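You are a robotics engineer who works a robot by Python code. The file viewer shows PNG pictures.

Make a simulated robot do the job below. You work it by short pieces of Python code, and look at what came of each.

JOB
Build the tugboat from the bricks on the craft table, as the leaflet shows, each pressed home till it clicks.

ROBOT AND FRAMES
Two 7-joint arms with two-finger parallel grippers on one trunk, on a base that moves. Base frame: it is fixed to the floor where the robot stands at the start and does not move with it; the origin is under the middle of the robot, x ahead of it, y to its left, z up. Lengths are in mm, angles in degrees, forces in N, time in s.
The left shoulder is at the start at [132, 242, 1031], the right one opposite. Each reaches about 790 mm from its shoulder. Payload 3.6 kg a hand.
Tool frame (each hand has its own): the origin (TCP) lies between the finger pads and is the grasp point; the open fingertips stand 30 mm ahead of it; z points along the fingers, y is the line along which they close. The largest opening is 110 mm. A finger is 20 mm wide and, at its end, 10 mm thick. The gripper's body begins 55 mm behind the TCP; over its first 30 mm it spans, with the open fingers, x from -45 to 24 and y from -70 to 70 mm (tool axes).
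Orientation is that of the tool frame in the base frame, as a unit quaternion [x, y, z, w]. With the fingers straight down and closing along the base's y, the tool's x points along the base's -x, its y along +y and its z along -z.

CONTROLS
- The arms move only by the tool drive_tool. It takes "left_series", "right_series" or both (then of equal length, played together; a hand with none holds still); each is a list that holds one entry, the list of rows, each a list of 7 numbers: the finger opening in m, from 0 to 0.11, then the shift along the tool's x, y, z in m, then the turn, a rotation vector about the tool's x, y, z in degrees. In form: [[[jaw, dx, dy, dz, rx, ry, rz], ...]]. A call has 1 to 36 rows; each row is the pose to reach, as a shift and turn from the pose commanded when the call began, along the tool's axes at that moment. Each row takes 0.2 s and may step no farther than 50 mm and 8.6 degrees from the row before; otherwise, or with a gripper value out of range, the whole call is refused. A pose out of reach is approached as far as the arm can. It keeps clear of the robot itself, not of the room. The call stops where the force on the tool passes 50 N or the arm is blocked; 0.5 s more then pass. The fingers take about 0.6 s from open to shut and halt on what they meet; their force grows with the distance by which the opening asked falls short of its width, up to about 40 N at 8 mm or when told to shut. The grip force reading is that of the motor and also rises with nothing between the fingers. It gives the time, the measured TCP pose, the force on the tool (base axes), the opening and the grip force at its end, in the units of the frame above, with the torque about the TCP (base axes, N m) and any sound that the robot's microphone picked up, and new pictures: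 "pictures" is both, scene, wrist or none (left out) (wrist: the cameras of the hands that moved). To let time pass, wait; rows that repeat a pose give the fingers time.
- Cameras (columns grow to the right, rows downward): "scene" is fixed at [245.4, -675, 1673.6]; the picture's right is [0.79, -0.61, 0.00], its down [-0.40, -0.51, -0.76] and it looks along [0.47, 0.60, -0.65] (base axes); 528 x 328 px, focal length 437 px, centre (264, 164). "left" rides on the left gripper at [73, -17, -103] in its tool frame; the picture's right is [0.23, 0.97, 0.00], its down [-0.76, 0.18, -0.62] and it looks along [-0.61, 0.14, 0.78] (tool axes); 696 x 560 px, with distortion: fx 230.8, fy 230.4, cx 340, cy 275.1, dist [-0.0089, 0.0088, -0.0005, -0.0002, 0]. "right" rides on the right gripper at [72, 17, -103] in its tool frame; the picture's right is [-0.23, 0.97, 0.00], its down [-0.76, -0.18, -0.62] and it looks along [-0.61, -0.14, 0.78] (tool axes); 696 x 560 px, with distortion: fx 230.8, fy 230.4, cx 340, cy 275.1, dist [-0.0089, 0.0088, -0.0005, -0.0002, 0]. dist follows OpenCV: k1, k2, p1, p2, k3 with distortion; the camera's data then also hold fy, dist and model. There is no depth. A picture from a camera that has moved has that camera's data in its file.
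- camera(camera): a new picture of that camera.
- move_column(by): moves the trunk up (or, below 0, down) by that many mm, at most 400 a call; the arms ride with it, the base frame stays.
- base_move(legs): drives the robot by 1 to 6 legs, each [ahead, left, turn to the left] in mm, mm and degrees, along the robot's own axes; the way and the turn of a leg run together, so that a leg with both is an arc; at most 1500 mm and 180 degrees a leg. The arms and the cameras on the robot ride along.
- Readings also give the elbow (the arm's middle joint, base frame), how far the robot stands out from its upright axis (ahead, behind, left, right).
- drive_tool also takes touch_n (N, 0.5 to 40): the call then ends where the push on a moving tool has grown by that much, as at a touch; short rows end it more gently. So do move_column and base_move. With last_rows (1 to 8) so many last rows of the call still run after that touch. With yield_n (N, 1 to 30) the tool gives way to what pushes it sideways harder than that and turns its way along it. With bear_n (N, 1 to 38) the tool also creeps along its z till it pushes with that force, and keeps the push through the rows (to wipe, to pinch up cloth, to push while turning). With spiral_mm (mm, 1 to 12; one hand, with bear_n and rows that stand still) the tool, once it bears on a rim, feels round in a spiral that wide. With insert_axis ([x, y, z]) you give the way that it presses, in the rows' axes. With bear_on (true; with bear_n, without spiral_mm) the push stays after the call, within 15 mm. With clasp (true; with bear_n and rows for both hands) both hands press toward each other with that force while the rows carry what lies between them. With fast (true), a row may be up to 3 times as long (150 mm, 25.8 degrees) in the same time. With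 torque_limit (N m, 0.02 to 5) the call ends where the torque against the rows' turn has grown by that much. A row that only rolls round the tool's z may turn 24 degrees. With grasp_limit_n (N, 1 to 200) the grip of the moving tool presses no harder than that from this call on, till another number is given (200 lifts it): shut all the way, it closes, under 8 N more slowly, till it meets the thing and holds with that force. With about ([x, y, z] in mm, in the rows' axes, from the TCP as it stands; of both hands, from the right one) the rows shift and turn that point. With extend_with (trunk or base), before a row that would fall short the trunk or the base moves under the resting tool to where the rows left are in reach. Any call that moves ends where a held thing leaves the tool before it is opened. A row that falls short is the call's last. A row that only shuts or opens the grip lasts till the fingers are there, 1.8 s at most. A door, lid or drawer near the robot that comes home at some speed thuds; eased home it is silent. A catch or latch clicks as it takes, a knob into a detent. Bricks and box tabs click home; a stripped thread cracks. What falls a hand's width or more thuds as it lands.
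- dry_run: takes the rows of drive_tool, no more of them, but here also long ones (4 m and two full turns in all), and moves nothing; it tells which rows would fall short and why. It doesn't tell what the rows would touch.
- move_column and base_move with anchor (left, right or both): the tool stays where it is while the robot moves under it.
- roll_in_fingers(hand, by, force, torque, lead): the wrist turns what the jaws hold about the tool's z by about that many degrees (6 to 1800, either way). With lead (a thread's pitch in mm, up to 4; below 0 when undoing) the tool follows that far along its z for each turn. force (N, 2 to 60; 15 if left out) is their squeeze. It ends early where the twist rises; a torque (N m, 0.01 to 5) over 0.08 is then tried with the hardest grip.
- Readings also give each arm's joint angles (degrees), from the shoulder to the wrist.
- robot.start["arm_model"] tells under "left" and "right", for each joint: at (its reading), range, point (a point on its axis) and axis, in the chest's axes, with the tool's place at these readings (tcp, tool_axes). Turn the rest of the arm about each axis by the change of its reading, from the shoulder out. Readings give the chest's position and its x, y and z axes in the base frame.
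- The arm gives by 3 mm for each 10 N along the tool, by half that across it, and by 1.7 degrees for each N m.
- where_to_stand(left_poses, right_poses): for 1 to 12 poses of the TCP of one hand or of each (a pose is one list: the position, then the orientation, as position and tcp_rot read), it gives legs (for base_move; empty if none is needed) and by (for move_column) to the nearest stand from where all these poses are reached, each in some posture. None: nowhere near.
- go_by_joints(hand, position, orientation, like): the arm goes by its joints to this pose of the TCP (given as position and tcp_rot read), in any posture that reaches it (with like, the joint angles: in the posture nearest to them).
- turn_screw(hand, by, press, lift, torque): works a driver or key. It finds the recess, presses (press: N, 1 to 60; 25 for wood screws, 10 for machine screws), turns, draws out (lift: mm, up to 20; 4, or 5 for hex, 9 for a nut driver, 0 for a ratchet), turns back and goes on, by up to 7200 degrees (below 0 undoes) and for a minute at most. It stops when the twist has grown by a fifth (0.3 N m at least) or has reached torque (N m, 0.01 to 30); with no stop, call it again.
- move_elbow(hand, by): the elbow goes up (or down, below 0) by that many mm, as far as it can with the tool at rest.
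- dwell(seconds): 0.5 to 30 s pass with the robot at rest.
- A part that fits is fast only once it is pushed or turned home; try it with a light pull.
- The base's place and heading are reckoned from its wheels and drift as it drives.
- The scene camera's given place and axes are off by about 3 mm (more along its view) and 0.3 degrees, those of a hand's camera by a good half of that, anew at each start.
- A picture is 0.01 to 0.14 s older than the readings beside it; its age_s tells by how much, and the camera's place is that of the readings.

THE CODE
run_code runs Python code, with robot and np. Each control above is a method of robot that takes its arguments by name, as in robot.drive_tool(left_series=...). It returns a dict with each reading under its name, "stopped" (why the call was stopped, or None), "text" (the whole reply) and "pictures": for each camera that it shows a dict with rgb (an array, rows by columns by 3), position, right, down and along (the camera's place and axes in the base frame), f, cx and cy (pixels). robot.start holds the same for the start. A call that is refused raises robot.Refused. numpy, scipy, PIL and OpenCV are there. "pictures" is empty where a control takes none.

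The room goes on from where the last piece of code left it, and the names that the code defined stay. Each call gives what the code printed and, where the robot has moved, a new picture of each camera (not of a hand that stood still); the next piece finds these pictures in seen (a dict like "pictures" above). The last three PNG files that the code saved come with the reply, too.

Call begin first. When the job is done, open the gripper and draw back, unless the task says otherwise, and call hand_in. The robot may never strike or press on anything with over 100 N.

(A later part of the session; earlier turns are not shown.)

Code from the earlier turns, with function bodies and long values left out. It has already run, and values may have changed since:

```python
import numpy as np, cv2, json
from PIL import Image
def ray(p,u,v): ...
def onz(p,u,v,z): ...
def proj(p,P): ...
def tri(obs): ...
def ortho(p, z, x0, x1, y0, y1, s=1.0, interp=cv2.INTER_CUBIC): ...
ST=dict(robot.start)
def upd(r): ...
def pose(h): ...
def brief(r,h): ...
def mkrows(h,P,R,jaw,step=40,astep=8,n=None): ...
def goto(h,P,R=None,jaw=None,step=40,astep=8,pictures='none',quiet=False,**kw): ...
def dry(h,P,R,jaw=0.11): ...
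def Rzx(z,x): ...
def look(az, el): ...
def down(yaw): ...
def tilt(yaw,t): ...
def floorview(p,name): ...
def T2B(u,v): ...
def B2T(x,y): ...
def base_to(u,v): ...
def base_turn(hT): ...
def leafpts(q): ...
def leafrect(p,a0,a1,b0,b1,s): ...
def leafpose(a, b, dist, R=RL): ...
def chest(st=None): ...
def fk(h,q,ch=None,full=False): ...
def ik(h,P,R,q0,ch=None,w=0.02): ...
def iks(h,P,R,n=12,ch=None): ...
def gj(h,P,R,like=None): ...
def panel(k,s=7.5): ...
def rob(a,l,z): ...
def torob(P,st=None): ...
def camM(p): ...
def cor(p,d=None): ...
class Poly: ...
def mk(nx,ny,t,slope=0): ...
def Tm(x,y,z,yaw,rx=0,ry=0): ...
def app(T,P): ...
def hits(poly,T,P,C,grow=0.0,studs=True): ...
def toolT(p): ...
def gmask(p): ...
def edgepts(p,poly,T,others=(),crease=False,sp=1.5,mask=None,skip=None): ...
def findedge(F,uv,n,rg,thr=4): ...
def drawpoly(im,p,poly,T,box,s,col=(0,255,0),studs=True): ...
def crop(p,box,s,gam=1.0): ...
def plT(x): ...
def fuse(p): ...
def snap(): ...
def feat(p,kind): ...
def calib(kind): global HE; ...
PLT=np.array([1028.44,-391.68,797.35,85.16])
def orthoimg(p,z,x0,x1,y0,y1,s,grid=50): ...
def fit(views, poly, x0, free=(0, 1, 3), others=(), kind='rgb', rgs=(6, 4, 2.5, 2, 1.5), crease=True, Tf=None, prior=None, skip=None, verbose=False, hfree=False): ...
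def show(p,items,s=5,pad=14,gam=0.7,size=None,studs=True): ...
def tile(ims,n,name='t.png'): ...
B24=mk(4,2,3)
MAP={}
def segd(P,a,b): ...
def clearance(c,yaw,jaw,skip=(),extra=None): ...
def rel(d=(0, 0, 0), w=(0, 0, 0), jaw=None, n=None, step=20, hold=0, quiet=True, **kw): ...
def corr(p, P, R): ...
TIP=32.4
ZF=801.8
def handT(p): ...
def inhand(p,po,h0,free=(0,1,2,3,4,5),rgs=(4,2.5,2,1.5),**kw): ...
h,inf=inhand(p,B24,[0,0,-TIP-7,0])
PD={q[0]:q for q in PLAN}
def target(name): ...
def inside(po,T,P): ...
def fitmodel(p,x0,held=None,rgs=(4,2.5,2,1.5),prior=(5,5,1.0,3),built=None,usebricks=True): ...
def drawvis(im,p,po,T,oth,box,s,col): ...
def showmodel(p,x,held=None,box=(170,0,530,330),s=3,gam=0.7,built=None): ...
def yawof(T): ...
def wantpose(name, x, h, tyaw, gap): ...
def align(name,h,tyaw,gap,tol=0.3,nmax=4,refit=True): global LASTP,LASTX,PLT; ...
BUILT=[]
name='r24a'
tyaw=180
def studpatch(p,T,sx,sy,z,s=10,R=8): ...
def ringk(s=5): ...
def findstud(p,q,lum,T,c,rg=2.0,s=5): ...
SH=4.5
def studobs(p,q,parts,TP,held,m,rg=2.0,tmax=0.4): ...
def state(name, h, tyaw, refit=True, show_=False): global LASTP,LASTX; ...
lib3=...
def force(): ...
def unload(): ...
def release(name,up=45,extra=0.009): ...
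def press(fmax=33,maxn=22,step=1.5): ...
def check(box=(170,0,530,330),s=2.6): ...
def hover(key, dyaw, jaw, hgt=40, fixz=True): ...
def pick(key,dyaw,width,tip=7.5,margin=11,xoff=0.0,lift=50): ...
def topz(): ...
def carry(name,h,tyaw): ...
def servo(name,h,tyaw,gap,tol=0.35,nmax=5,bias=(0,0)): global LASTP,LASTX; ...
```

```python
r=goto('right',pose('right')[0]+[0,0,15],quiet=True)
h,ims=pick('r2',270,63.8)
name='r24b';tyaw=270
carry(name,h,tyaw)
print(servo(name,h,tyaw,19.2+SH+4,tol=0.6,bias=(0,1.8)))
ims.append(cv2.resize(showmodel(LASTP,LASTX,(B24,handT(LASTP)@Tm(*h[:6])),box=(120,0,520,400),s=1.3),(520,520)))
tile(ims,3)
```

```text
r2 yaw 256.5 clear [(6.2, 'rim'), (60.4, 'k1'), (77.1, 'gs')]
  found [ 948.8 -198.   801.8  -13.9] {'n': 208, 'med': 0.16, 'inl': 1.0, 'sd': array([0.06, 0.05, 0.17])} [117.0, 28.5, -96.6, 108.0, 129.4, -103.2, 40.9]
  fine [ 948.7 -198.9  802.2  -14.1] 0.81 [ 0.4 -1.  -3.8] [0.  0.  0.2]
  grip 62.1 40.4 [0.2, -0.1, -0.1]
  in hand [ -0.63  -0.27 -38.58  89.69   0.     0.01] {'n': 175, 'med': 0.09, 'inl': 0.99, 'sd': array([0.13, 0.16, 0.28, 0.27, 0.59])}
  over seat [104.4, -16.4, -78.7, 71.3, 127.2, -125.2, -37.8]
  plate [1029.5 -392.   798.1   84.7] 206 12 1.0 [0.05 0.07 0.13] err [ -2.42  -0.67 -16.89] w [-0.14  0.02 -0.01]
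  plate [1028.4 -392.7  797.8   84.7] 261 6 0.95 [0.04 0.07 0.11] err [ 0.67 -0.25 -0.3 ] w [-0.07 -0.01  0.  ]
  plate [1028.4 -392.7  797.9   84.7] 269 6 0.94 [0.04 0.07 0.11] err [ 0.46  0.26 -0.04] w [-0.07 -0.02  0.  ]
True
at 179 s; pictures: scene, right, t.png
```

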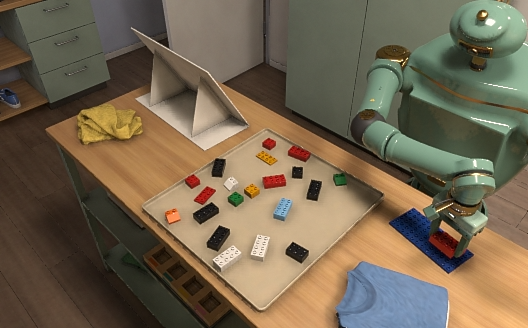

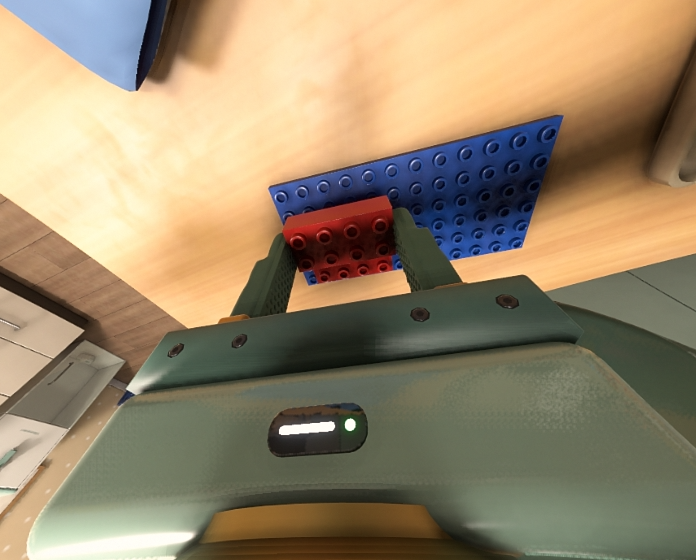

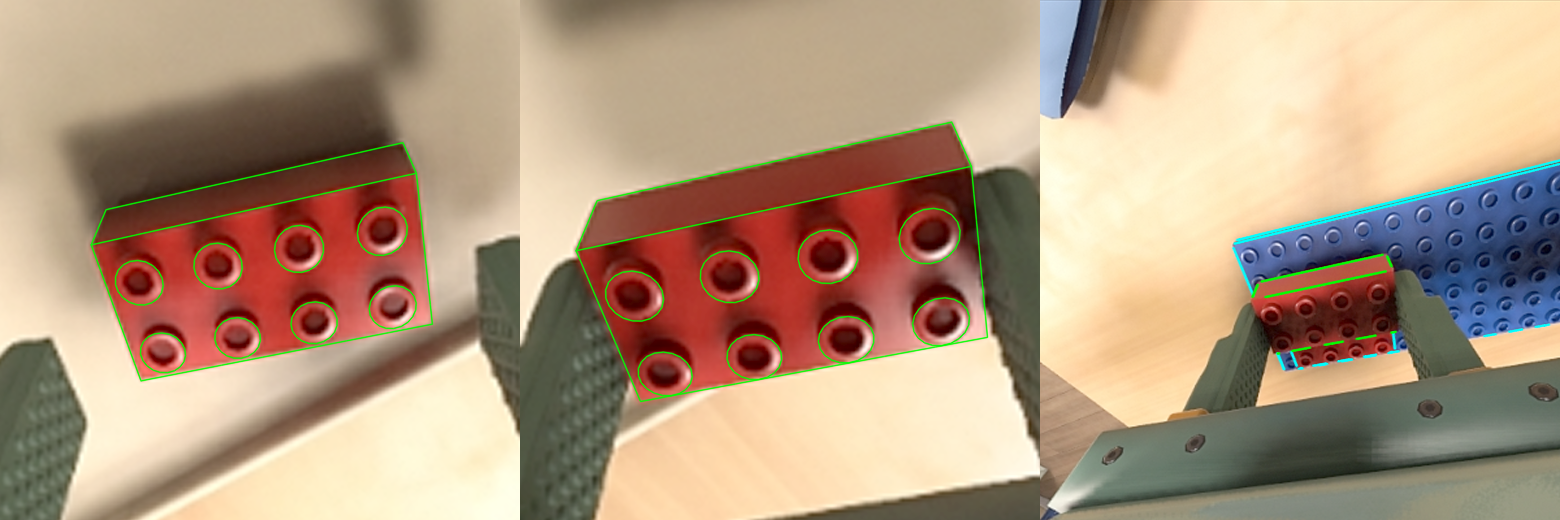

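```python
print(servo(name,h,tyaw,SH+1.8,tol=0.7,bias=(0,1.6)))
print(servo(name,h,tyaw,SH+1.2,tol=0.3,bias=(0,0.3)))
ok=press()
e,h1=state(name,h,tyaw)
Image.fromarray(crop(LASTP,(240,140,450,320),5,0.7)).save('t.png')
```

```text
plate [1029.  -393.   797.7   84.7] 269 6 0.93 [0.04 0.07 0.11] err [  0.65   0.22 -21.48] w [-0.02 -0.    0.02]
  plate [1029.5 -392.5  798.2   84.7] 256 4 1.0 [0.04 0.06 0.09] err [-0.49  0.85  0.45] w [-0.03  0.03 -0.02]
  plate [1029.4 -392.5  798.2   84.7] 255 4 1.0 [0.04 0.06 0.09] err [-0.51  0.3   0.06] w [-0.03  0.02 -0.  ]
True
  plate [1029.5 -392.5  798.2   84.7] 257 4 1.0 [0.04 0.06 0.09] err [ 0.72  0.23 -0.53] w [-0.03  0.03 -0.01]
  plate [1029.4 -392.6  797.4   84.6] 256 4 1.0 [0.04 0.06 0.09] err [ 0.48 -0.74 -0.2 ] w [-0.01  0.06  0.  ]
  plate [1029.4 -392.6  797.4   84.6] 256 4 1.0 [0.04 0.06 0.09] err [ 0.45 -0.7  -0.23] w [-0.01  0.06 -0.  ]
  plate [1028.7 -392.4  797.3   84.7] 256 4 0.99 [0.04 0.06 0.09] err [0.11 0.34 0.55] w [-0.09  0.02 -0.03]
  plate [1029.  -392.3  798.2   84.8] 266 4 1.0 [0.04 0.06 0.08] err [-0.67  0.4  -0.01] w [0.   0.02 0.  ]
False
  press 847.6:0 846.7:1 846.7:4 846.7:7 846.7:11 846.7:14 846.6:18 846.7:21 846.6:26 846.6:28 846.6:32 846.5:35 F [-2.11, 2.71, 34.84] T [0.39, -0.38, -0.09] no click
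  off seat [0.02 0.25 3.43] yaw -0.08 tilt [0.2 0.9] | hand [ -0.85  -0.21 -37.85  89.48  -0.56   0.21] (176, 0.83) | plate [1029.5 -391.2  798.3   84.7] 1.0 4 | F [-2.12, 2.56, 34.11]
at 195 s; pictures: scene, right, t.png
```

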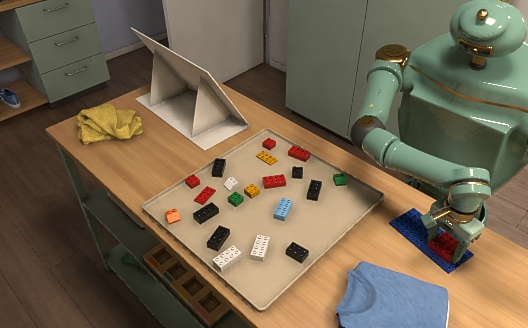

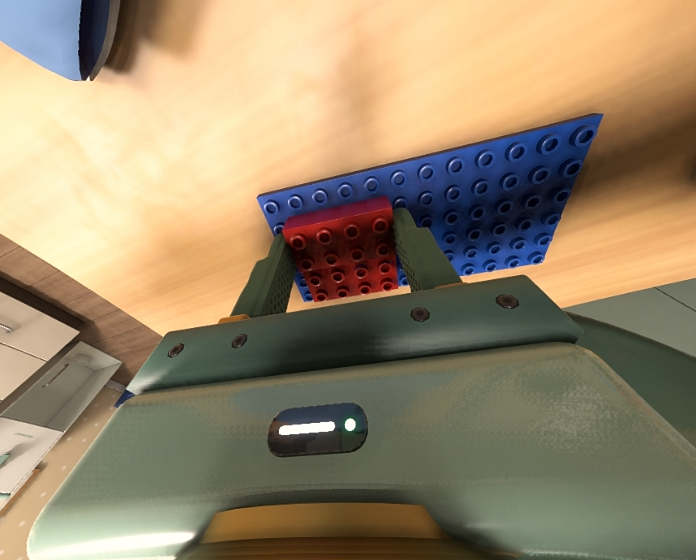

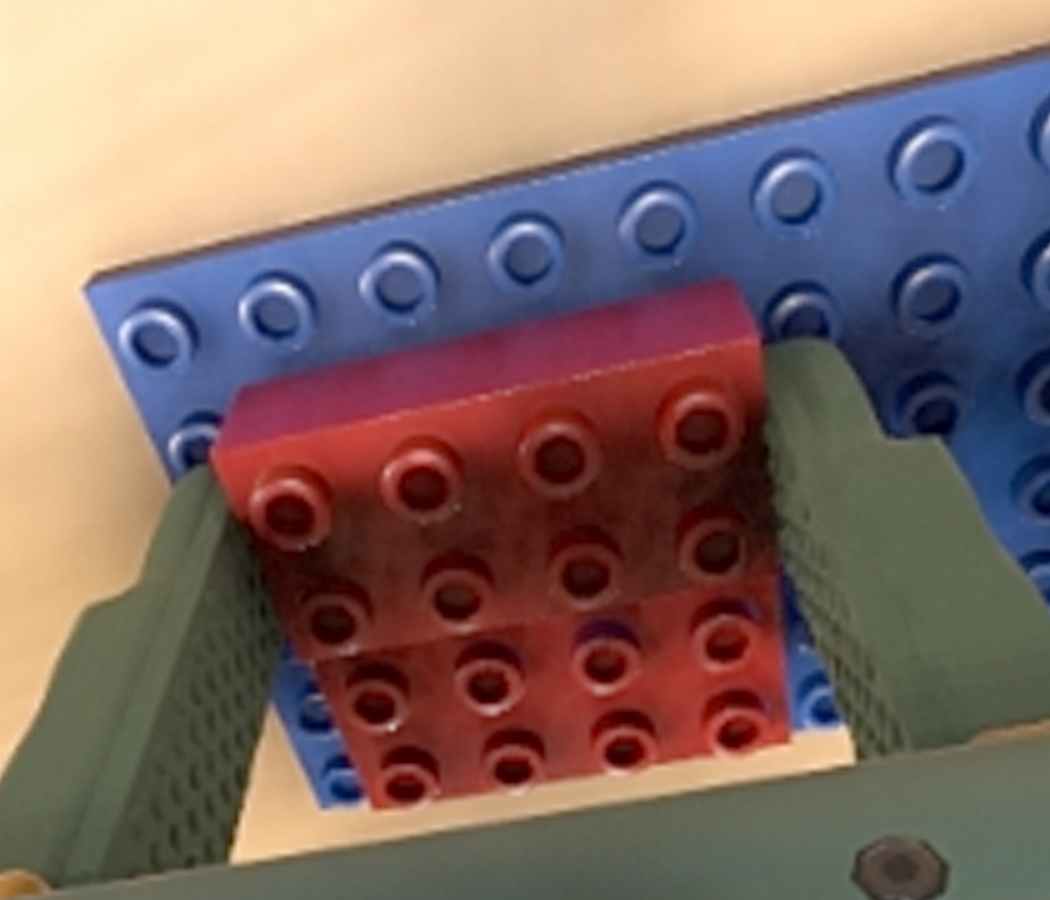

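```python
print(unload());e,h1=state(name,h,tyaw)
r=rel([0,0,1.5]);e,h1=state(name,h,tyaw)
```

```text
[ 0.1  -0.55  0.63]
  off seat [0.22 0.16 3.54] yaw -0.25 tilt [0.3 0.8] | hand [ -0.81  -0.23 -37.85  89.46  -0.66   0.27] (176, 0.85) | plate [1029.5 -391.9  798.3   84.7] 1.0 4 | F [0.06, -0.04, 0.73]
  off seat [-0.12  0.62  4.19] yaw -0.2 tilt [0.2 0.6] | hand [ -0.85  -0.2  -37.78  89.48  -0.58   0.21] (175, 0.82) | plate [1029.4 -391.9  798.2   84.7] 1.0 4 | F [0.29, 0.15, 0.04]
at 199 s; pictures: scene
```

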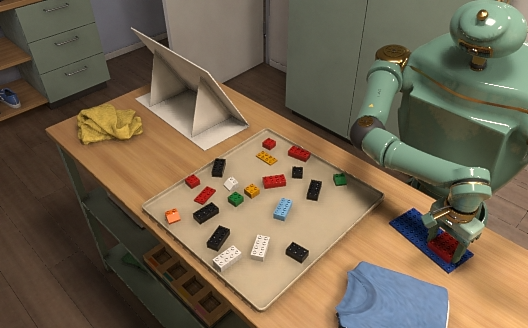

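```python
r=rel([0.5,0,0])
r=rel(hold=5,bear_n=28,spiral_mm=1.5,quiet=False);print(r['text'])
e,h1=state(name,h,tyaw)
```

```text
right t 216.6 pos [1010.8, -439.8, 844.3] q [0.046, 0.999, -0.001, -0.002] F [0.2, 2.9, 10.5] w 62.1 gf 39.7 stop None
clock: 216.6
left_position: [1007.9, -752.2, 976.9]
left_tcp_rot: [0.998, 0.062, 0.005, -0.002]
left_contact_force: [0.8, 0.2, 1.1]
left_mean force: [0.0, -0.01, -0.05]
left_torque: [0.01, 0.0, 0.0]
left_gripper_width: 110.1
left_gripper_force: 0.0
left_joint angles: [145.3, 72.9, -113.8, 92.8, 147.4, -128.2, 65.3]
left_elbow: [1289.3, -783.5, 1102.7]
right_position: [1010.8, -439.8, 844.3]
right_tcp_rot: [0.046, 0.999, -0.001, -0.002]
right_contact_force: [0.2, 2.9, 10.5]
right_mean force: [-0.1, -0.12, 8.09]
right_torque: [-0.04, 0.05, -0.07]
right_gripper_width: 62.1
right_gripper_force: 39.7
right_joint angles: [98.3, -16.4, -80.6, 71.6, 119.4, -122.0, -39.9]
right_elbow: [1026.6, -152.9, 996.7]
right joints allow a turn about the tool's z of: [240.0, -150.0]
the right tool went since the first touch: [0.8, -0.5, -2.1]
trunk travel left (down, up): [-159.0, 604.0]
robot x, y, heading: [1453.2, -228.6, -173.5]
stands out: [560.0, 308.0, 596.0, 308.0]
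chest position: [1345.4, -242.1, 1046.0]
chest axes: [[-0.9472, -0.1091, -0.3014], [0.1144, -0.9934, 0.0002], [-0.2994, -0.0343, 0.9535]]
  off seat [-0.16 -0.73  1.18] yaw -0.04 tilt [0.5 0.4] | hand [ -0.73  -0.29 -38.1   89.61  -0.82   0.42] (173, 0.98) | plate [1030.  -393.1  798.4   84.3] 1.0 4 | F [-1.0, 2.5, 9.63]
at 217 s; pictures: scene
```

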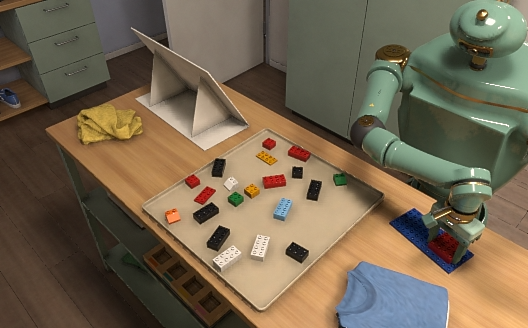

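```python
ok=press()
e,h1=state(name,h,tyaw)
Image.fromarray(crop(LASTP,(240,140,450,320),5,0.7)).save('t.png')
```

```text
SOUND [('heard', 'click')]
  press 843.9:12 843.8:14 840.5:16 840.2:18 F [-0.89, 0.33, 17.56] T [0.62, -0.12, -0.3] CLICK
  off seat [-0.24 -0.99 -1.56] yaw 0.19 tilt [0.2 0.3] | hand [ -0.51  -0.35 -38.64  89.65  -0.78   0.22] (176, 0.92) | plate [1029.3 -393.3  797.6   84.7] 0.92 4 | F [-1.29, 0.22, 17.24]
at 220 s; pictures: scene, t.png
```

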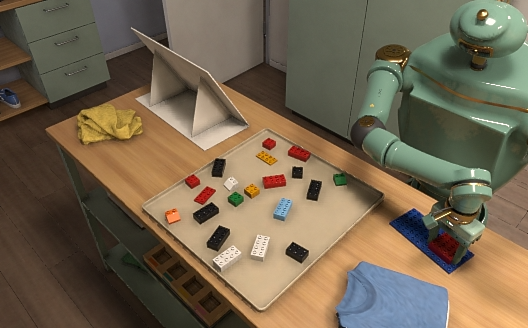

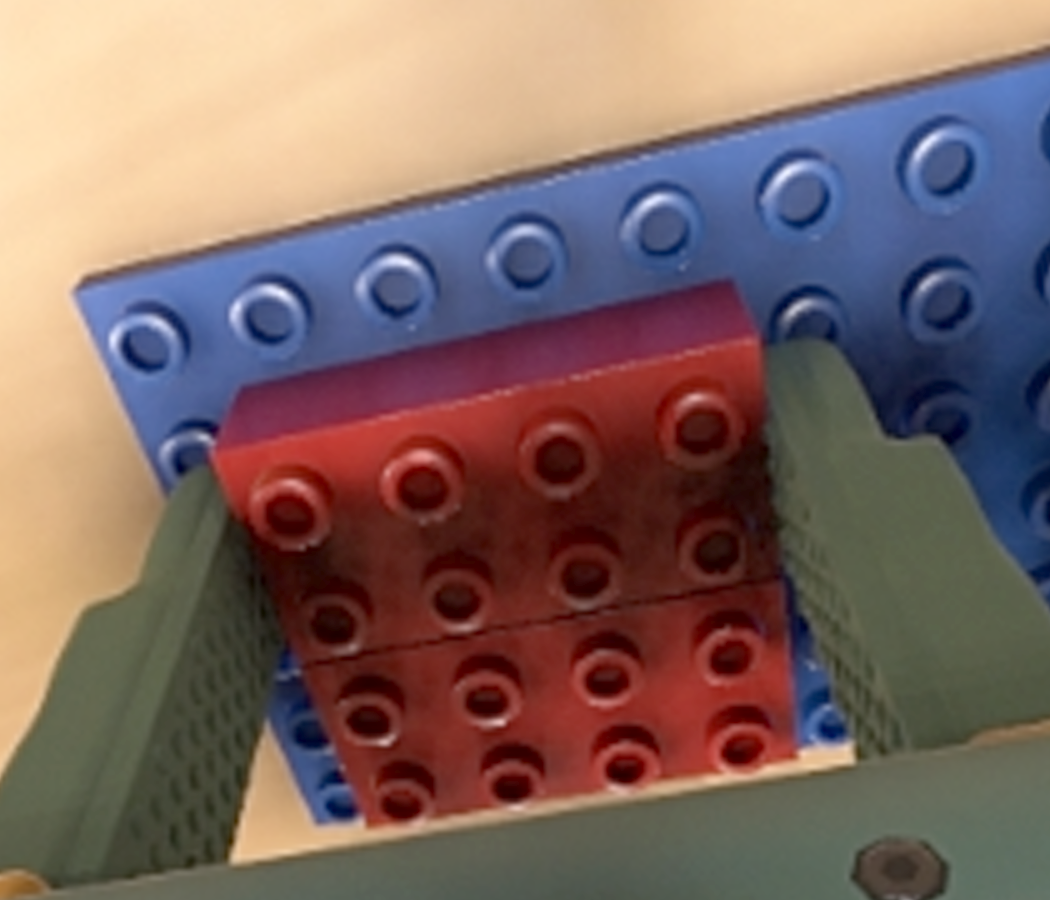

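```python
release(name)
r=goto('right',[1028,-415,890],down(265),quiet=True)
im=check();p=snap()
def each(p,names=None):
    x,inf=fitmodel(p,PLT);TP=Tm(*x)
    for n in names or BUILT:
        po,T=target(n);oth=[(target(m)[0],TP@target(m)[1]) for m in BUILT if m!=n]
        xx,inf=fit([p],po,[0,0,0,0],(2,),others=oth,Tf=lambda p:TP@T,rgs=(2.5,2,1.5));print('  ',n,'dz',xx[2].round(2),inf)
each(p)
Image.fromarray(im).save('t.png')
```

```text
released, F before [ 0.49 -0.12  1.6 ] w 72.6
  model [1028.54 -393.26  797.24   84.98] {'ns': 37, 'smed': [-0.26, 0.09], 'n': 437, 'npl': 280, 'med': 0.09, 'inl': 0.87, 'sd': array([0.03, 0.04, 0.1 , 0.03])}
   r24a dz 0.68 {'n': 149, 'med': 0.21, 'inl': 0.68, 'sd': array([0.21])}
   r24b dz 0.59 {'n': 145, 'med': 0.42, 'inl': 0.59, 'sd': array([0.2])}
at 230 s; pictures: scene, right, t.png
```

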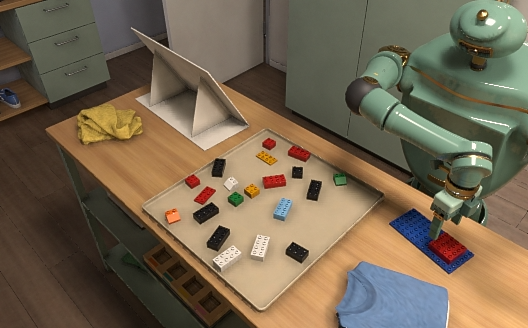

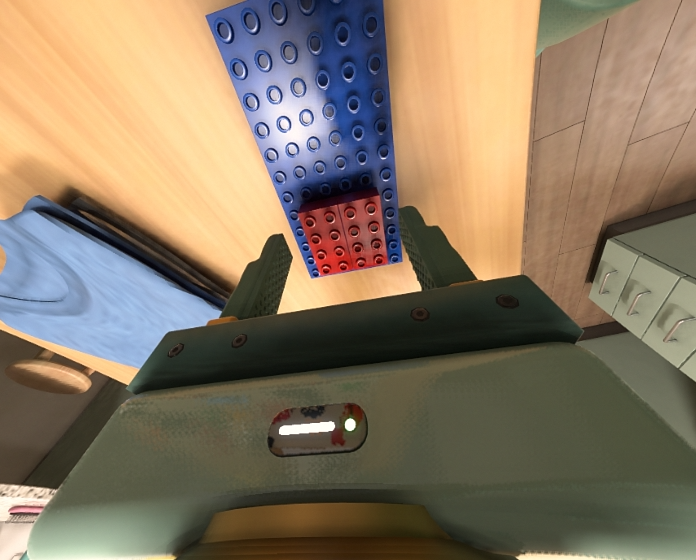

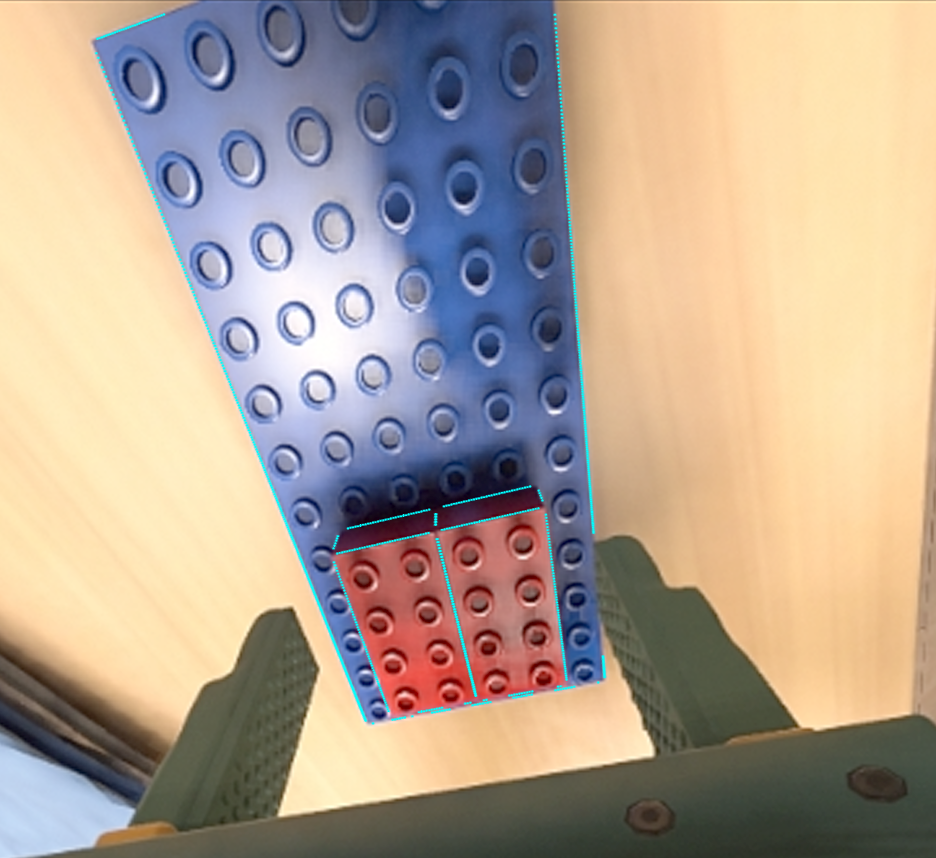

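```python
HB=np.array([-0.6,0,1.0,0,0,0])
def place(name,h,tyaw,away=(0,0),nb=19.2,hb=None,spiral=True):
    po=target(name)[0];away=np.array(away,float)
    hh=np.array(h[:6],float);hh[3]=0.5*(hh[3]+np.round(hh[3]/90)*90);hh[4:6]=0;hh=hh+(HB if hb is None else hb)
    carry(name,hh,tyaw)
    servo(name,hh,tyaw,(nb if away.any() else 6)+SH+4,tol=0.8,bias=away*1.8)
    if away.any(): servo(name,hh,tyaw,SH+2.0,tol=0.9,bias=away*1.6,nmax=3)
    servo(name,hh,tyaw,SH+1.3,tol=0.35,bias=away*0.0,nmax=5)
    ok=press(fmax=24)
    if not ok and spiral:
        state(name,h,tyaw);unload();rel([0,0,1.0])
        r=rel(hold=5,bear_n=24,spiral_mm=1.5);print('  spiral',r.get('the right tool went since the first touch'),r['right_mean force'],r.get('heard'))
        ok='click' in str(r.get('heard','')) or press(fmax=30)
    e,h1=state(name,h,tyaw)
    return ok,e
def closeup(p=None,s=520): return cv2.resize(crop(p or LASTP,(235,120,455,340),4,0.7),(s,s),interpolation=cv2.INTER_AREA)
h,ims=pick('r3',270,63.8,tip=8)
name='r24c';tyaw=180
ok,e=place(name,h,tyaw,away=(1,0))
ims.append(closeup());tile(ims,3)
```

```text
r3 yaw 241.9 clear [(8.5, 'k22'), (12.2, 'y22'), (55.8, 'k1')]
  found [850.3  10.8 801.8 -28.3] {'n': 205, 'med': 0.13, 'inl': 0.87, 'sd': array([0.09, 0.07, 0.17])} [116.3, 53.8, -97.8, 95.2, 129.5, -108.2, 20.4]
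  fine [851.5  11.2 802.  -28.2] 0.94 [ 0.6 -0.9 -2.5] [ 0.5  0.1 -0. ]
  grip 62.7 39.7 [-0.1, 0.2, -0.1]
  in hand [  0.42  -0.3  -39.9   89.99   0.     0.08] {'n': 174, 'med': 0.11, 'inl': 0.98, 'sd': array([0.13, 0.16, 0.28, 0.27, 0.57])}
  over seat [120.0, -7.1, -95.3, 86.9, 134.2, -101.3, 45.9]
  plate [1027.7 -393.4  797.    85. ] 258 31 0.99 [0.04 0.03 0.13] err [  1.51   1.56 -17.12] w [-0.25  0.13  0.12]
  plate [1028.7 -393.2  797.5   84.9] 267 29 0.99 [0.04 0.03 0.11] err [ 0.43  0.18 -0.37] w [ 0.19 -0.22  0.11]
  plate [1028.6 -393.2  797.5   84.9] 267 29 0.99 [0.04 0.03 0.11] err [  0.4    0.   -21.63] w [ 0.19 -0.22  0.1 ]
  plate [1028.4 -392.7  797.4   85. ] 269 21 1.0 [0.04 0.03 0.09] err [-1.57  0.09 -0.09] w [ 0.18 -0.21  0.13]
  plate [1028.2 -393.1  797.8   85. ] 268 26 0.99 [0.04 0.03 0.09] err [ 0.32  0.06 -0.56] w [0.05 0.47 0.12]
  plate [1028.2 -393.   797.8   85. ] 268 27 0.99 [0.04 0.03 0.09] err [ 0.16 -1.52 -1.25] w [0.04 0.46 0.12]
  plate [1029.  -393.3  798.1   84.9] 264 24 0.99 [0.04 0.03 0.09] err [-0.1  -0.66  0.39] w [-0.28  0.07  0.11]
  plate [1028.9 -392.6  797.7   85. ] 266 25 1.0 [0.04 0.03 0.08] err [-0.23  0.29 -0.04] w [ 0.09 -0.22  0.12]
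   SOUND [('heard', 'click')]
  press 846.8:0 846.8:3 846.6:6 846.5:9 846.4:12 846.2:16 844.2:15 842.8:16 842.8:19 842.7:23 F [-2.03, -0.1, 23.02] T [0.1, -0.03, 0.01] CLICK
  off seat [-1.05  0.53 -1.66] yaw -0.12 tilt [0.3 0. ] | hand [  0.61  -0.69 -40.59  89.91  -0.03  -0.07] (173, 0.91) | plate [1028.9 -393.1  797.    84.8] 0.97 23 | F [-2.04, -0.44, 23.14]
at 258 s; pictures: scene, right, t.png
```

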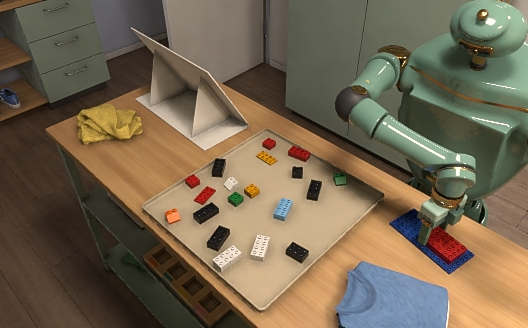

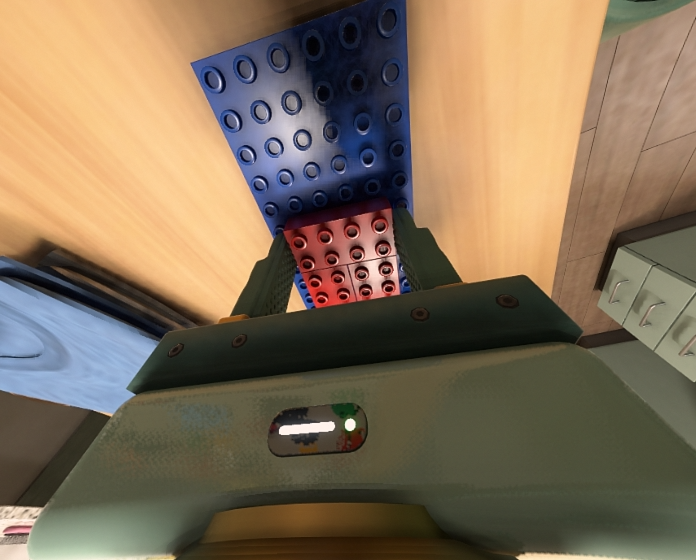

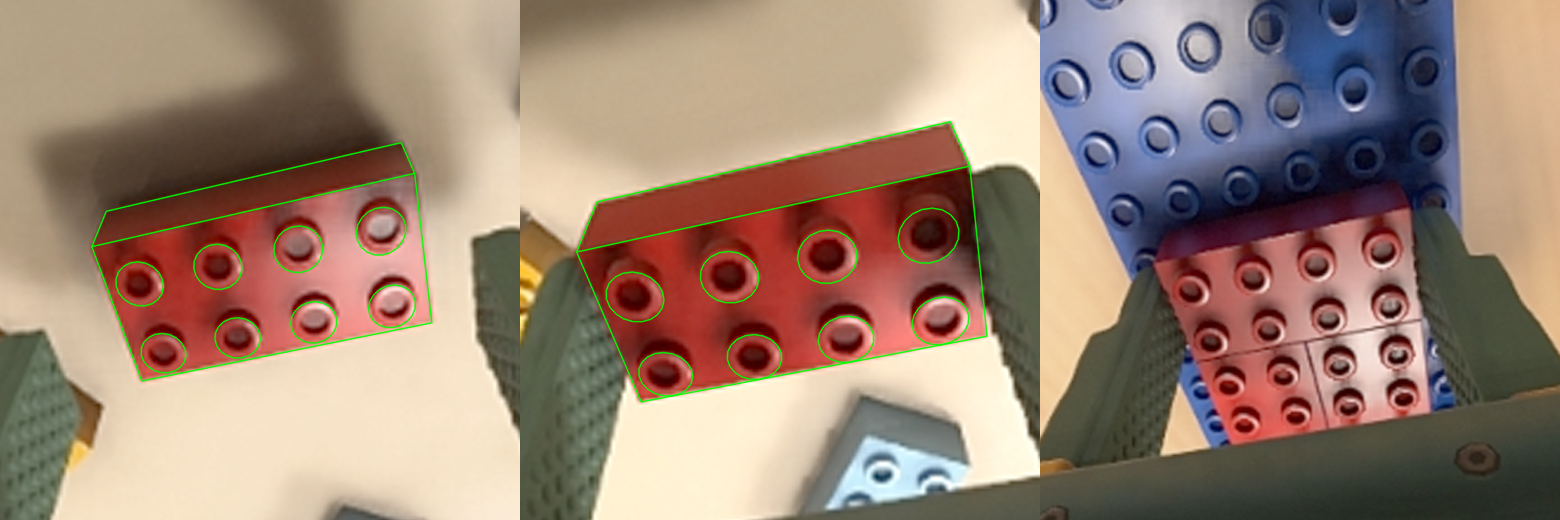

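```python
release(name)
r=goto('right',pose('right')[0]+[0,0,15],quiet=True)
p,x1,inf=hover('r1',270,0.073)
def fingerview(p,c,yaw,jaw,z=811,R=80,s=6):
    o=ortho(cor(p),z,c[0]-R,c[0]+R,c[1]-R,c[1]+R,s).copy();M=down(yaw).as_matrix()[:2,:2]
    for sg in(-1,1):
        P=np.array(c[:2])+np.array([[-10,sg*jaw/2],[10,sg*jaw/2],[10,sg*(jaw/2+10.5)],[-10,sg*(jaw/2+10.5)]])@M.T
        cv2.polylines(o,[np.stack([(c[1]+R-P[:,1])*s,(c[0]+R-P[:,0])*s],1).round().astype(np.int32)],True,(0,255,0),1)
    return o
Image.fromarray(fingerview(p,x1,x1[3]+270,73)).save('t.png')
```

```text
released, F before [-0.05 -0.64  0.81] w 72.4
r1 yaw 199.1 clear [(6.7, 'rim'), (40.9, 'r5'), (43.3, 'yp')]
  found [990.8  59.4 801.8 -71.7] {'n': 207, 'med': 0.16, 'inl': 0.97, 'sd': array([0.06, 0.07, 0.18])} [133.2, 77.8, -113.8, 128.3, 129.0, -106.8, 70.7]
at 267 s; pictures: scene, right, t.png
```

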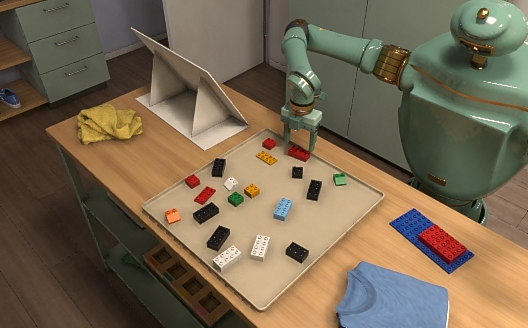

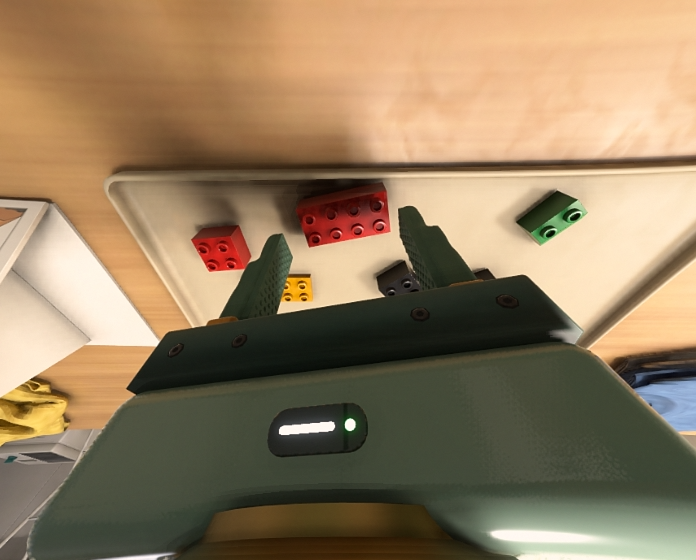

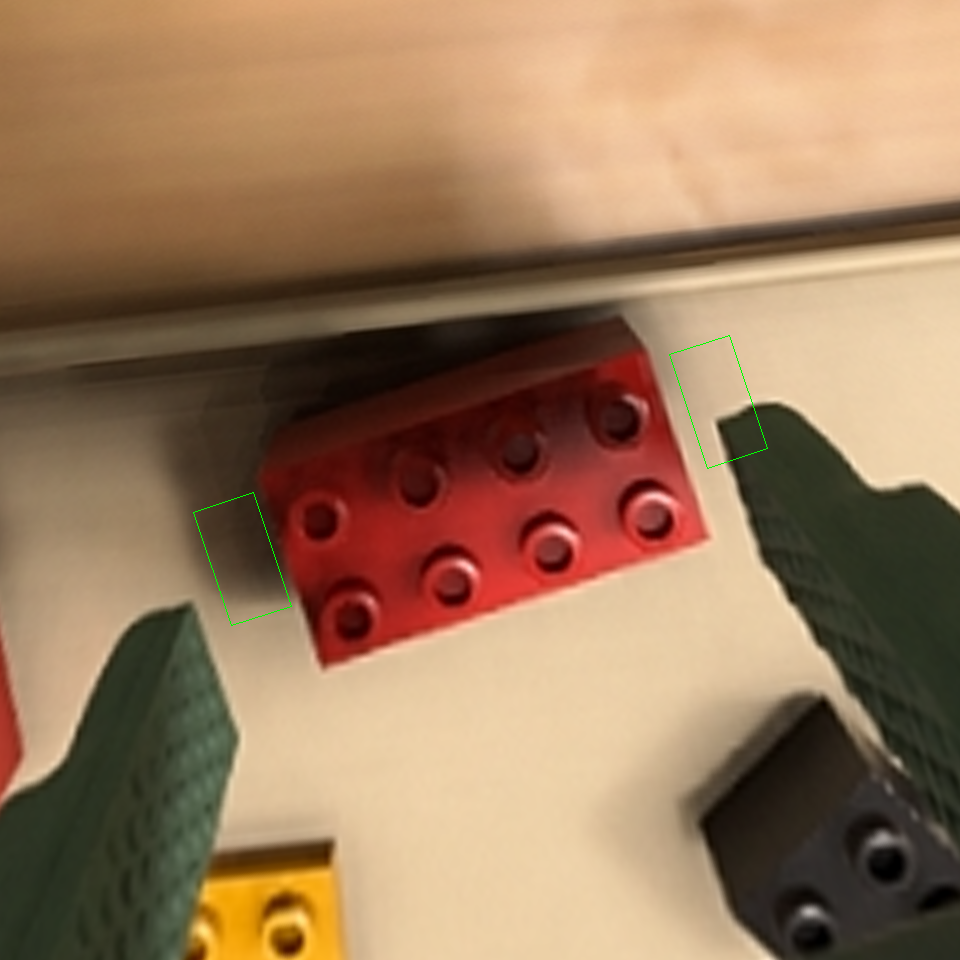

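```python
h,ims=pick('r1',270,63.8,tip=8,margin=10)
name='r24d';tyaw=180
ok,e=place(name,h,tyaw,away=(1,0))
ims.append(closeup());tile(ims,3)
```

```text
r1 yaw 198.3 clear [(9.4, 'rim'), (40.5, 'r5'), (41.6, 'yp')]
  found [991.3  60.4 801.8 -71.5] {'n': 211, 'med': 0.14, 'inl': 0.98, 'sd': array([0.06, 0.06, 0.17])} [133.0, 77.2, -113.8, 128.2, 128.9, -106.4, 71.9]
  fine [991.2  59.5 802.1 -71.7] 0.95 [ 0.   0.5 -5.1] [ 0.2 -0.2  0.2]
  grip 62.4 40.1 [-0.5, -0.1, -0.5]
  in hand [ -0.02  -0.29 -39.31  89.88   0.     0.03] {'n': 175, 'med': 0.07, 'inl': 1.0, 'sd': array([0.13, 0.16, 0.27, 0.27, 0.57])}
  over seat [121.0, -1.1, -96.1, 95.2, 133.3, -99.3, 47.0]
  plate [1028.5 -392.7  797.5   84.8] 182 22 0.97 [0.07 0.05 0.19] err [  2.44   1.   -19.51] w [-0.01 -0.11 -0.02]
  plate [1028.9 -393.6  796.9   84.8] 179 17 0.97 [0.07 0.04 0.17] err [-0.13 -0.41 -0.2 ] w [ 0.   -0.12 -0.03]
  plate [1028.8 -393.6  796.8   84.8] 178 17 0.97 [0.07 0.04 0.17] err [ -0.15  -0.61 -21.47] w [ 0.   -0.13 -0.04]
  plate [1028.5 -393.   798.2   84.7] 186 11 0.98 [0.07 0.04 0.13] err [-0.63 -0.2   0.9 ] w [ 0.02 -0.11 -0.03]
  plate [1028.5 -393.   798.2   84.7] 187 10 0.98 [0.07 0.04 0.13] err [-0.74 -1.79  0.1 ] w [ 0.02 -0.11 -0.04]
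  plate [1028.9 -392.7  798.2   84.8] 192 14 0.98 [0.07 0.04 0.13] err [0.38 0.26 0.48] w [ 0.   -0.18 -0.  ]
  plate [1029.  -392.7  797.6   84.8] 190 14 0.98 [0.07 0.04 0.13] err [-0.51  0.34  0.05] w [ 0.04 -0.15 -0.02]
  plate [1029.  -392.7  797.6   84.8] 189 14 0.98 [0.07 0.04 0.13] err [-0.51  0.35  0.06] w [ 0.04 -0.15 -0.01]
  plate [1028.5 -393.5  797.5   84.9] 191 14 0.97 [0.07 0.04 0.13] err [ 0.14 -0.78 -0.29] w [ 0.32  0.33 -0.03]
   SOUND [('heard', 'click')]
  press 846.3:0 846.4:2 846.2:6 846.0:9 845.9:12 845.5:15 845.2:18 842.5:15 842.4:18 F [0.77, 1.96, 18.21] T [0.09, -0.06, 0.02] CLICK
  off seat [-1.34  0.52 -2.08] yaw 0.04 tilt [0.2 0.2] | hand [  0.45  -0.76 -40.58  89.85   0.02  -0.05] (174, 0.92) | plate [1029.  -392.6  797.5   84.7] 0.92 14 | F [1.12, 2.66, 17.91]
at 294 s; pictures: scene, right, t.png
```

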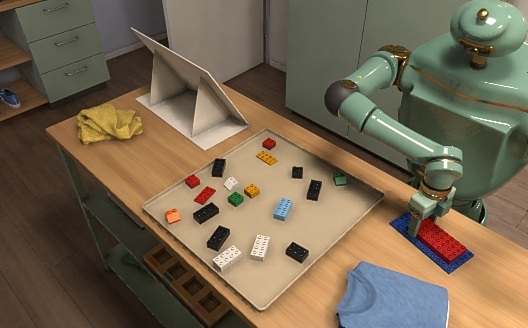

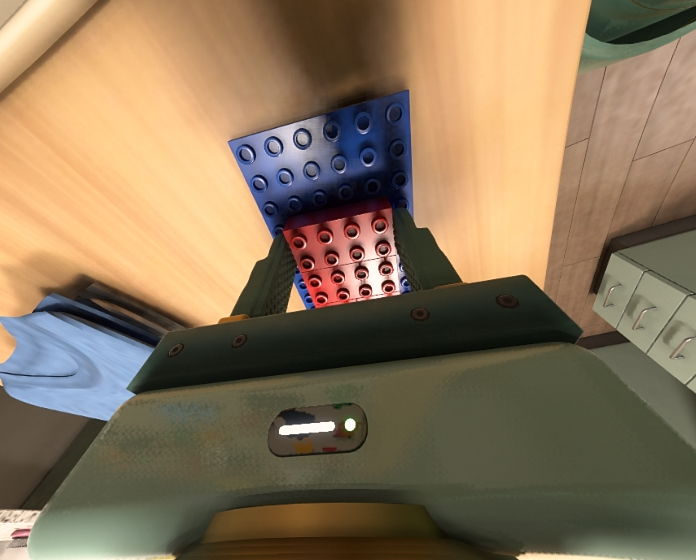

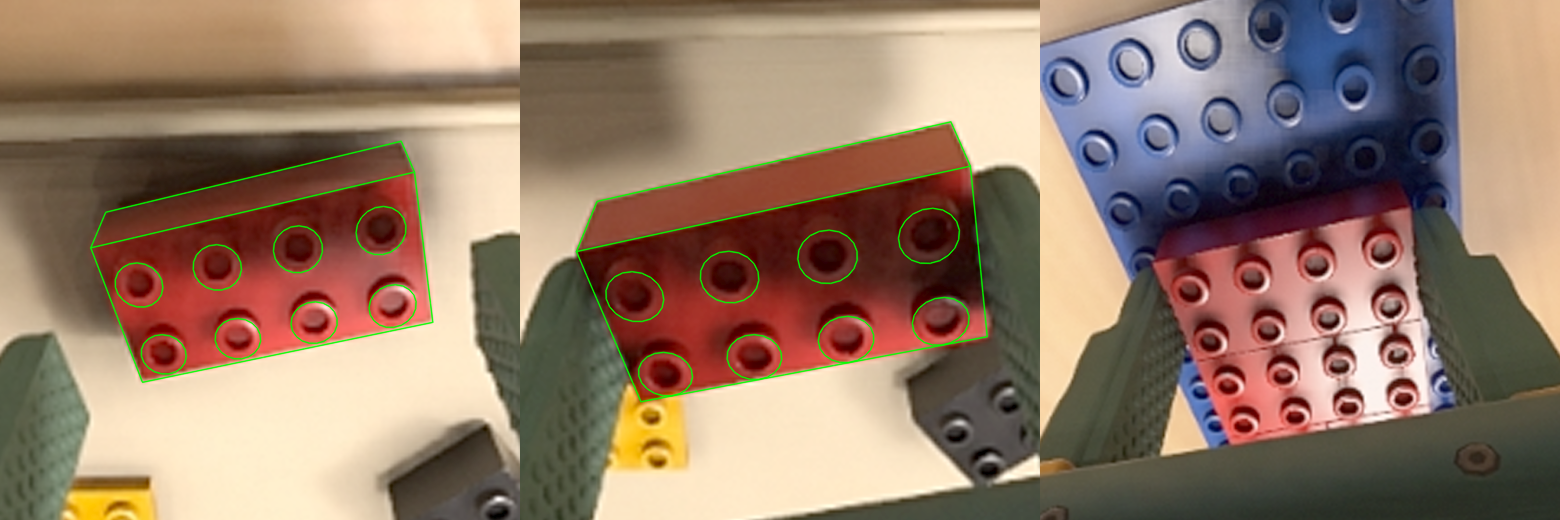

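```python
release(name)
r=goto('right',pose('right')[0]+[0,0,15],quiet=True)
h,ims=pick('r5',270,31.8,tip=8)
name='r22a';tyaw=180
ok,e=place(name,h,tyaw,away=(1,0))
ims.append(closeup());tile(ims,3)
```

```text
released, F before [ 0.29 -0.06  0.95] w 73.4
r5 yaw 191.4 clear [(15.3, 'rim'), (26.2, 'yp'), (104.7, 'k22')]
  found [950.8 156.8 801.8 -78.3] {'n': 126, 'med': 0.15, 'inl': 0.98, 'sd': array([0.07, 0.07, 0.32])} [132.0, 84.2, -111.4, 111.9, 130.0, -112.4, 59.3]
  fine [951.6 156.7 801.4 -78.5] 0.99 [-0.4 -0.4 -2. ] [ 0.2 -0.2 -0.2]
  grip 30.4 40.2 [-0.2, -0.4, -0.1]
  in hand [ -0.2   -0.37 -41.36  90.08   0.     0.04] {'n': 95, 'med': 0.04, 'inl': 1.0, 'sd': array([0.18, 0.14, 0.4 , 0.33, 0.56])}
  over seat [121.6, 4.2, -96.7, 103.1, 132.4, -97.8, 48.8]
  plate [1027.9 -393.7  797.2   84.7] 112 7 0.99 [0.14 0.08 0.26] err [ -3.26   1.88 -18.05] w [ 0.07 -0.08 -0.21]
  plate [1027.9 -393.3  797.3   84.6] 118 6 1.0 [0.13 0.08 0.23] err [-0.09  0.14  0.12] w [ 0.07 -0.13 -0.17]
  plate [1028.  -393.3  797.3   84.6] 118 6 1.0 [0.13 0.08 0.23] err [ -0.11  -0.05 -21.14] w [ 0.07 -0.13 -0.16]
  plate [1027.9 -392.6  797.9   84.8] 122 2 1.0 [0.13 0.08 0.2 ] err [ 0.03 -0.39 -0.47] w [-0.01 -0.23 -0.09]
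  plate [1028.  -392.5  797.9   84.8] 122 2 1.0 [0.13 0.08 0.2 ] err [-0.06 -2.   -1.23] w [-0.01 -0.23 -0.09]
  plate [1028.2 -393.9  797.6   84.7] 128 3 1.0 [0.12 0.07 0.19] err [0.3  0.15 0.59] w [ 0.07 -0.13 -0.13]
   SOUND [('heard', 'click')]
  press 847.9:-0 847.8:2 847.6:4 847.5:8 845.4:9 844.2:8 F [-0.23, -0.86, 8.24] T [-0.02, 0.04, 0.02] CLICK
  off seat [-1.15  0.06 -1.84] yaw -0.1 tilt [ 0.3 -0.2] | hand [ -0.01  -0.23 -41.95  89.9   -0.03  -0.11] (95, 0.91) | plate [1027.1 -392.9  797.1   84.8] 0.96 4 | F [-0.91, -0.82, 8.07]
at 323 s; pictures: scene, right, t.png
```

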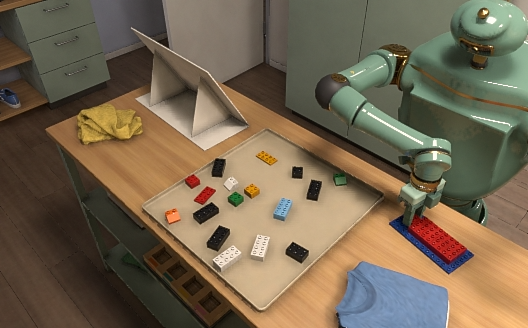

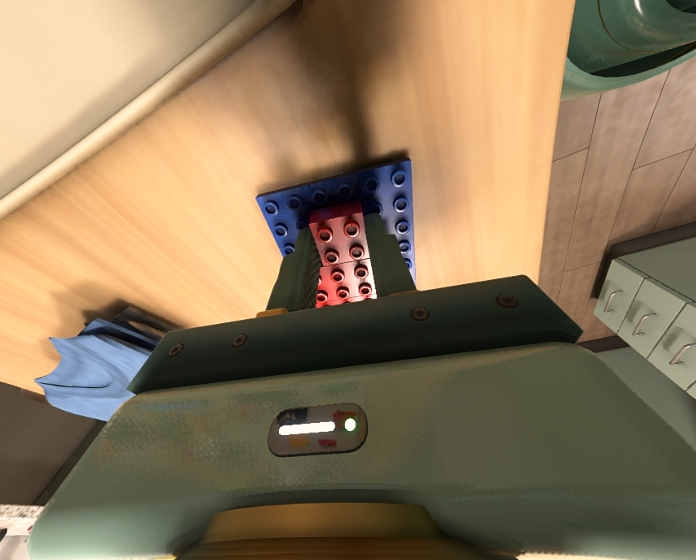

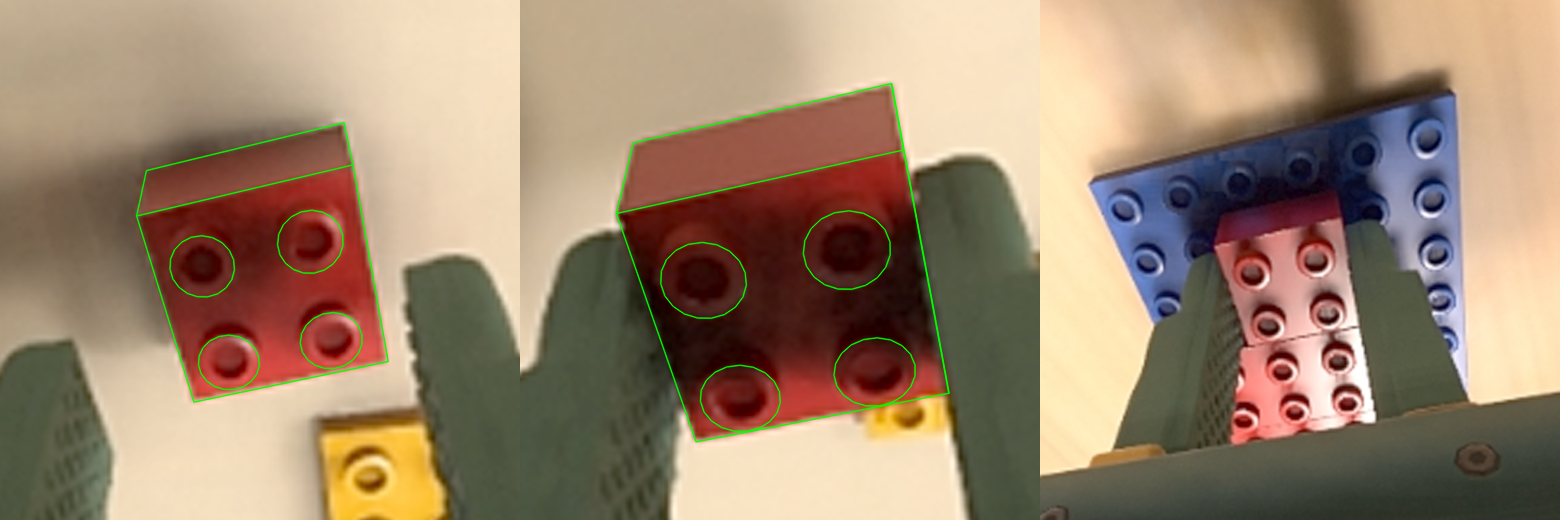

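```python
HB=np.array([-0.8,0,1.3,0,0,0])
release(name)
r=goto('right',[1028,-380,905],down(265),quiet=True);im=check()
x=MAP['k2'][1]
print(dry('right',[x[0],x[1],905],down(224)))
q,e,m=ik('right',np.array([x[0],x[1],840]),down(224),ST['right_joint angles']);print(q.round(),e,m,fk('right',q,None,True)[2].round())
Image.fromarray(im).save('t.png')
```

```text
released, F before [ 0.25 -0.22 -1.01] w 40.5
  model [1027.81 -392.65  797.95   84.74] {'ns': 27, 'smed': [-0.16, 0.04], 'n': 423, 'npl': 207, 'med': 0.1, 'inl': 0.91, 'sd': array([0.05, 0.03, 0.15, 0.04])}
every row is in reach
[ 110.   49. -100.   52.  128. -103.   -2.] 0.0003582405520557932 35.69668135383577 [[1307.  -72. 1043.]
 [1299.   -4. 1043.]
 [1230.   59. 1047.]
 [1050.  186. 1050.]
 [ 954.  199. 1046.]
 [ 762.  167. 1030.]
 [ 762.  167.  975.]]
at 329 s; pictures: scene, right, t.png
```

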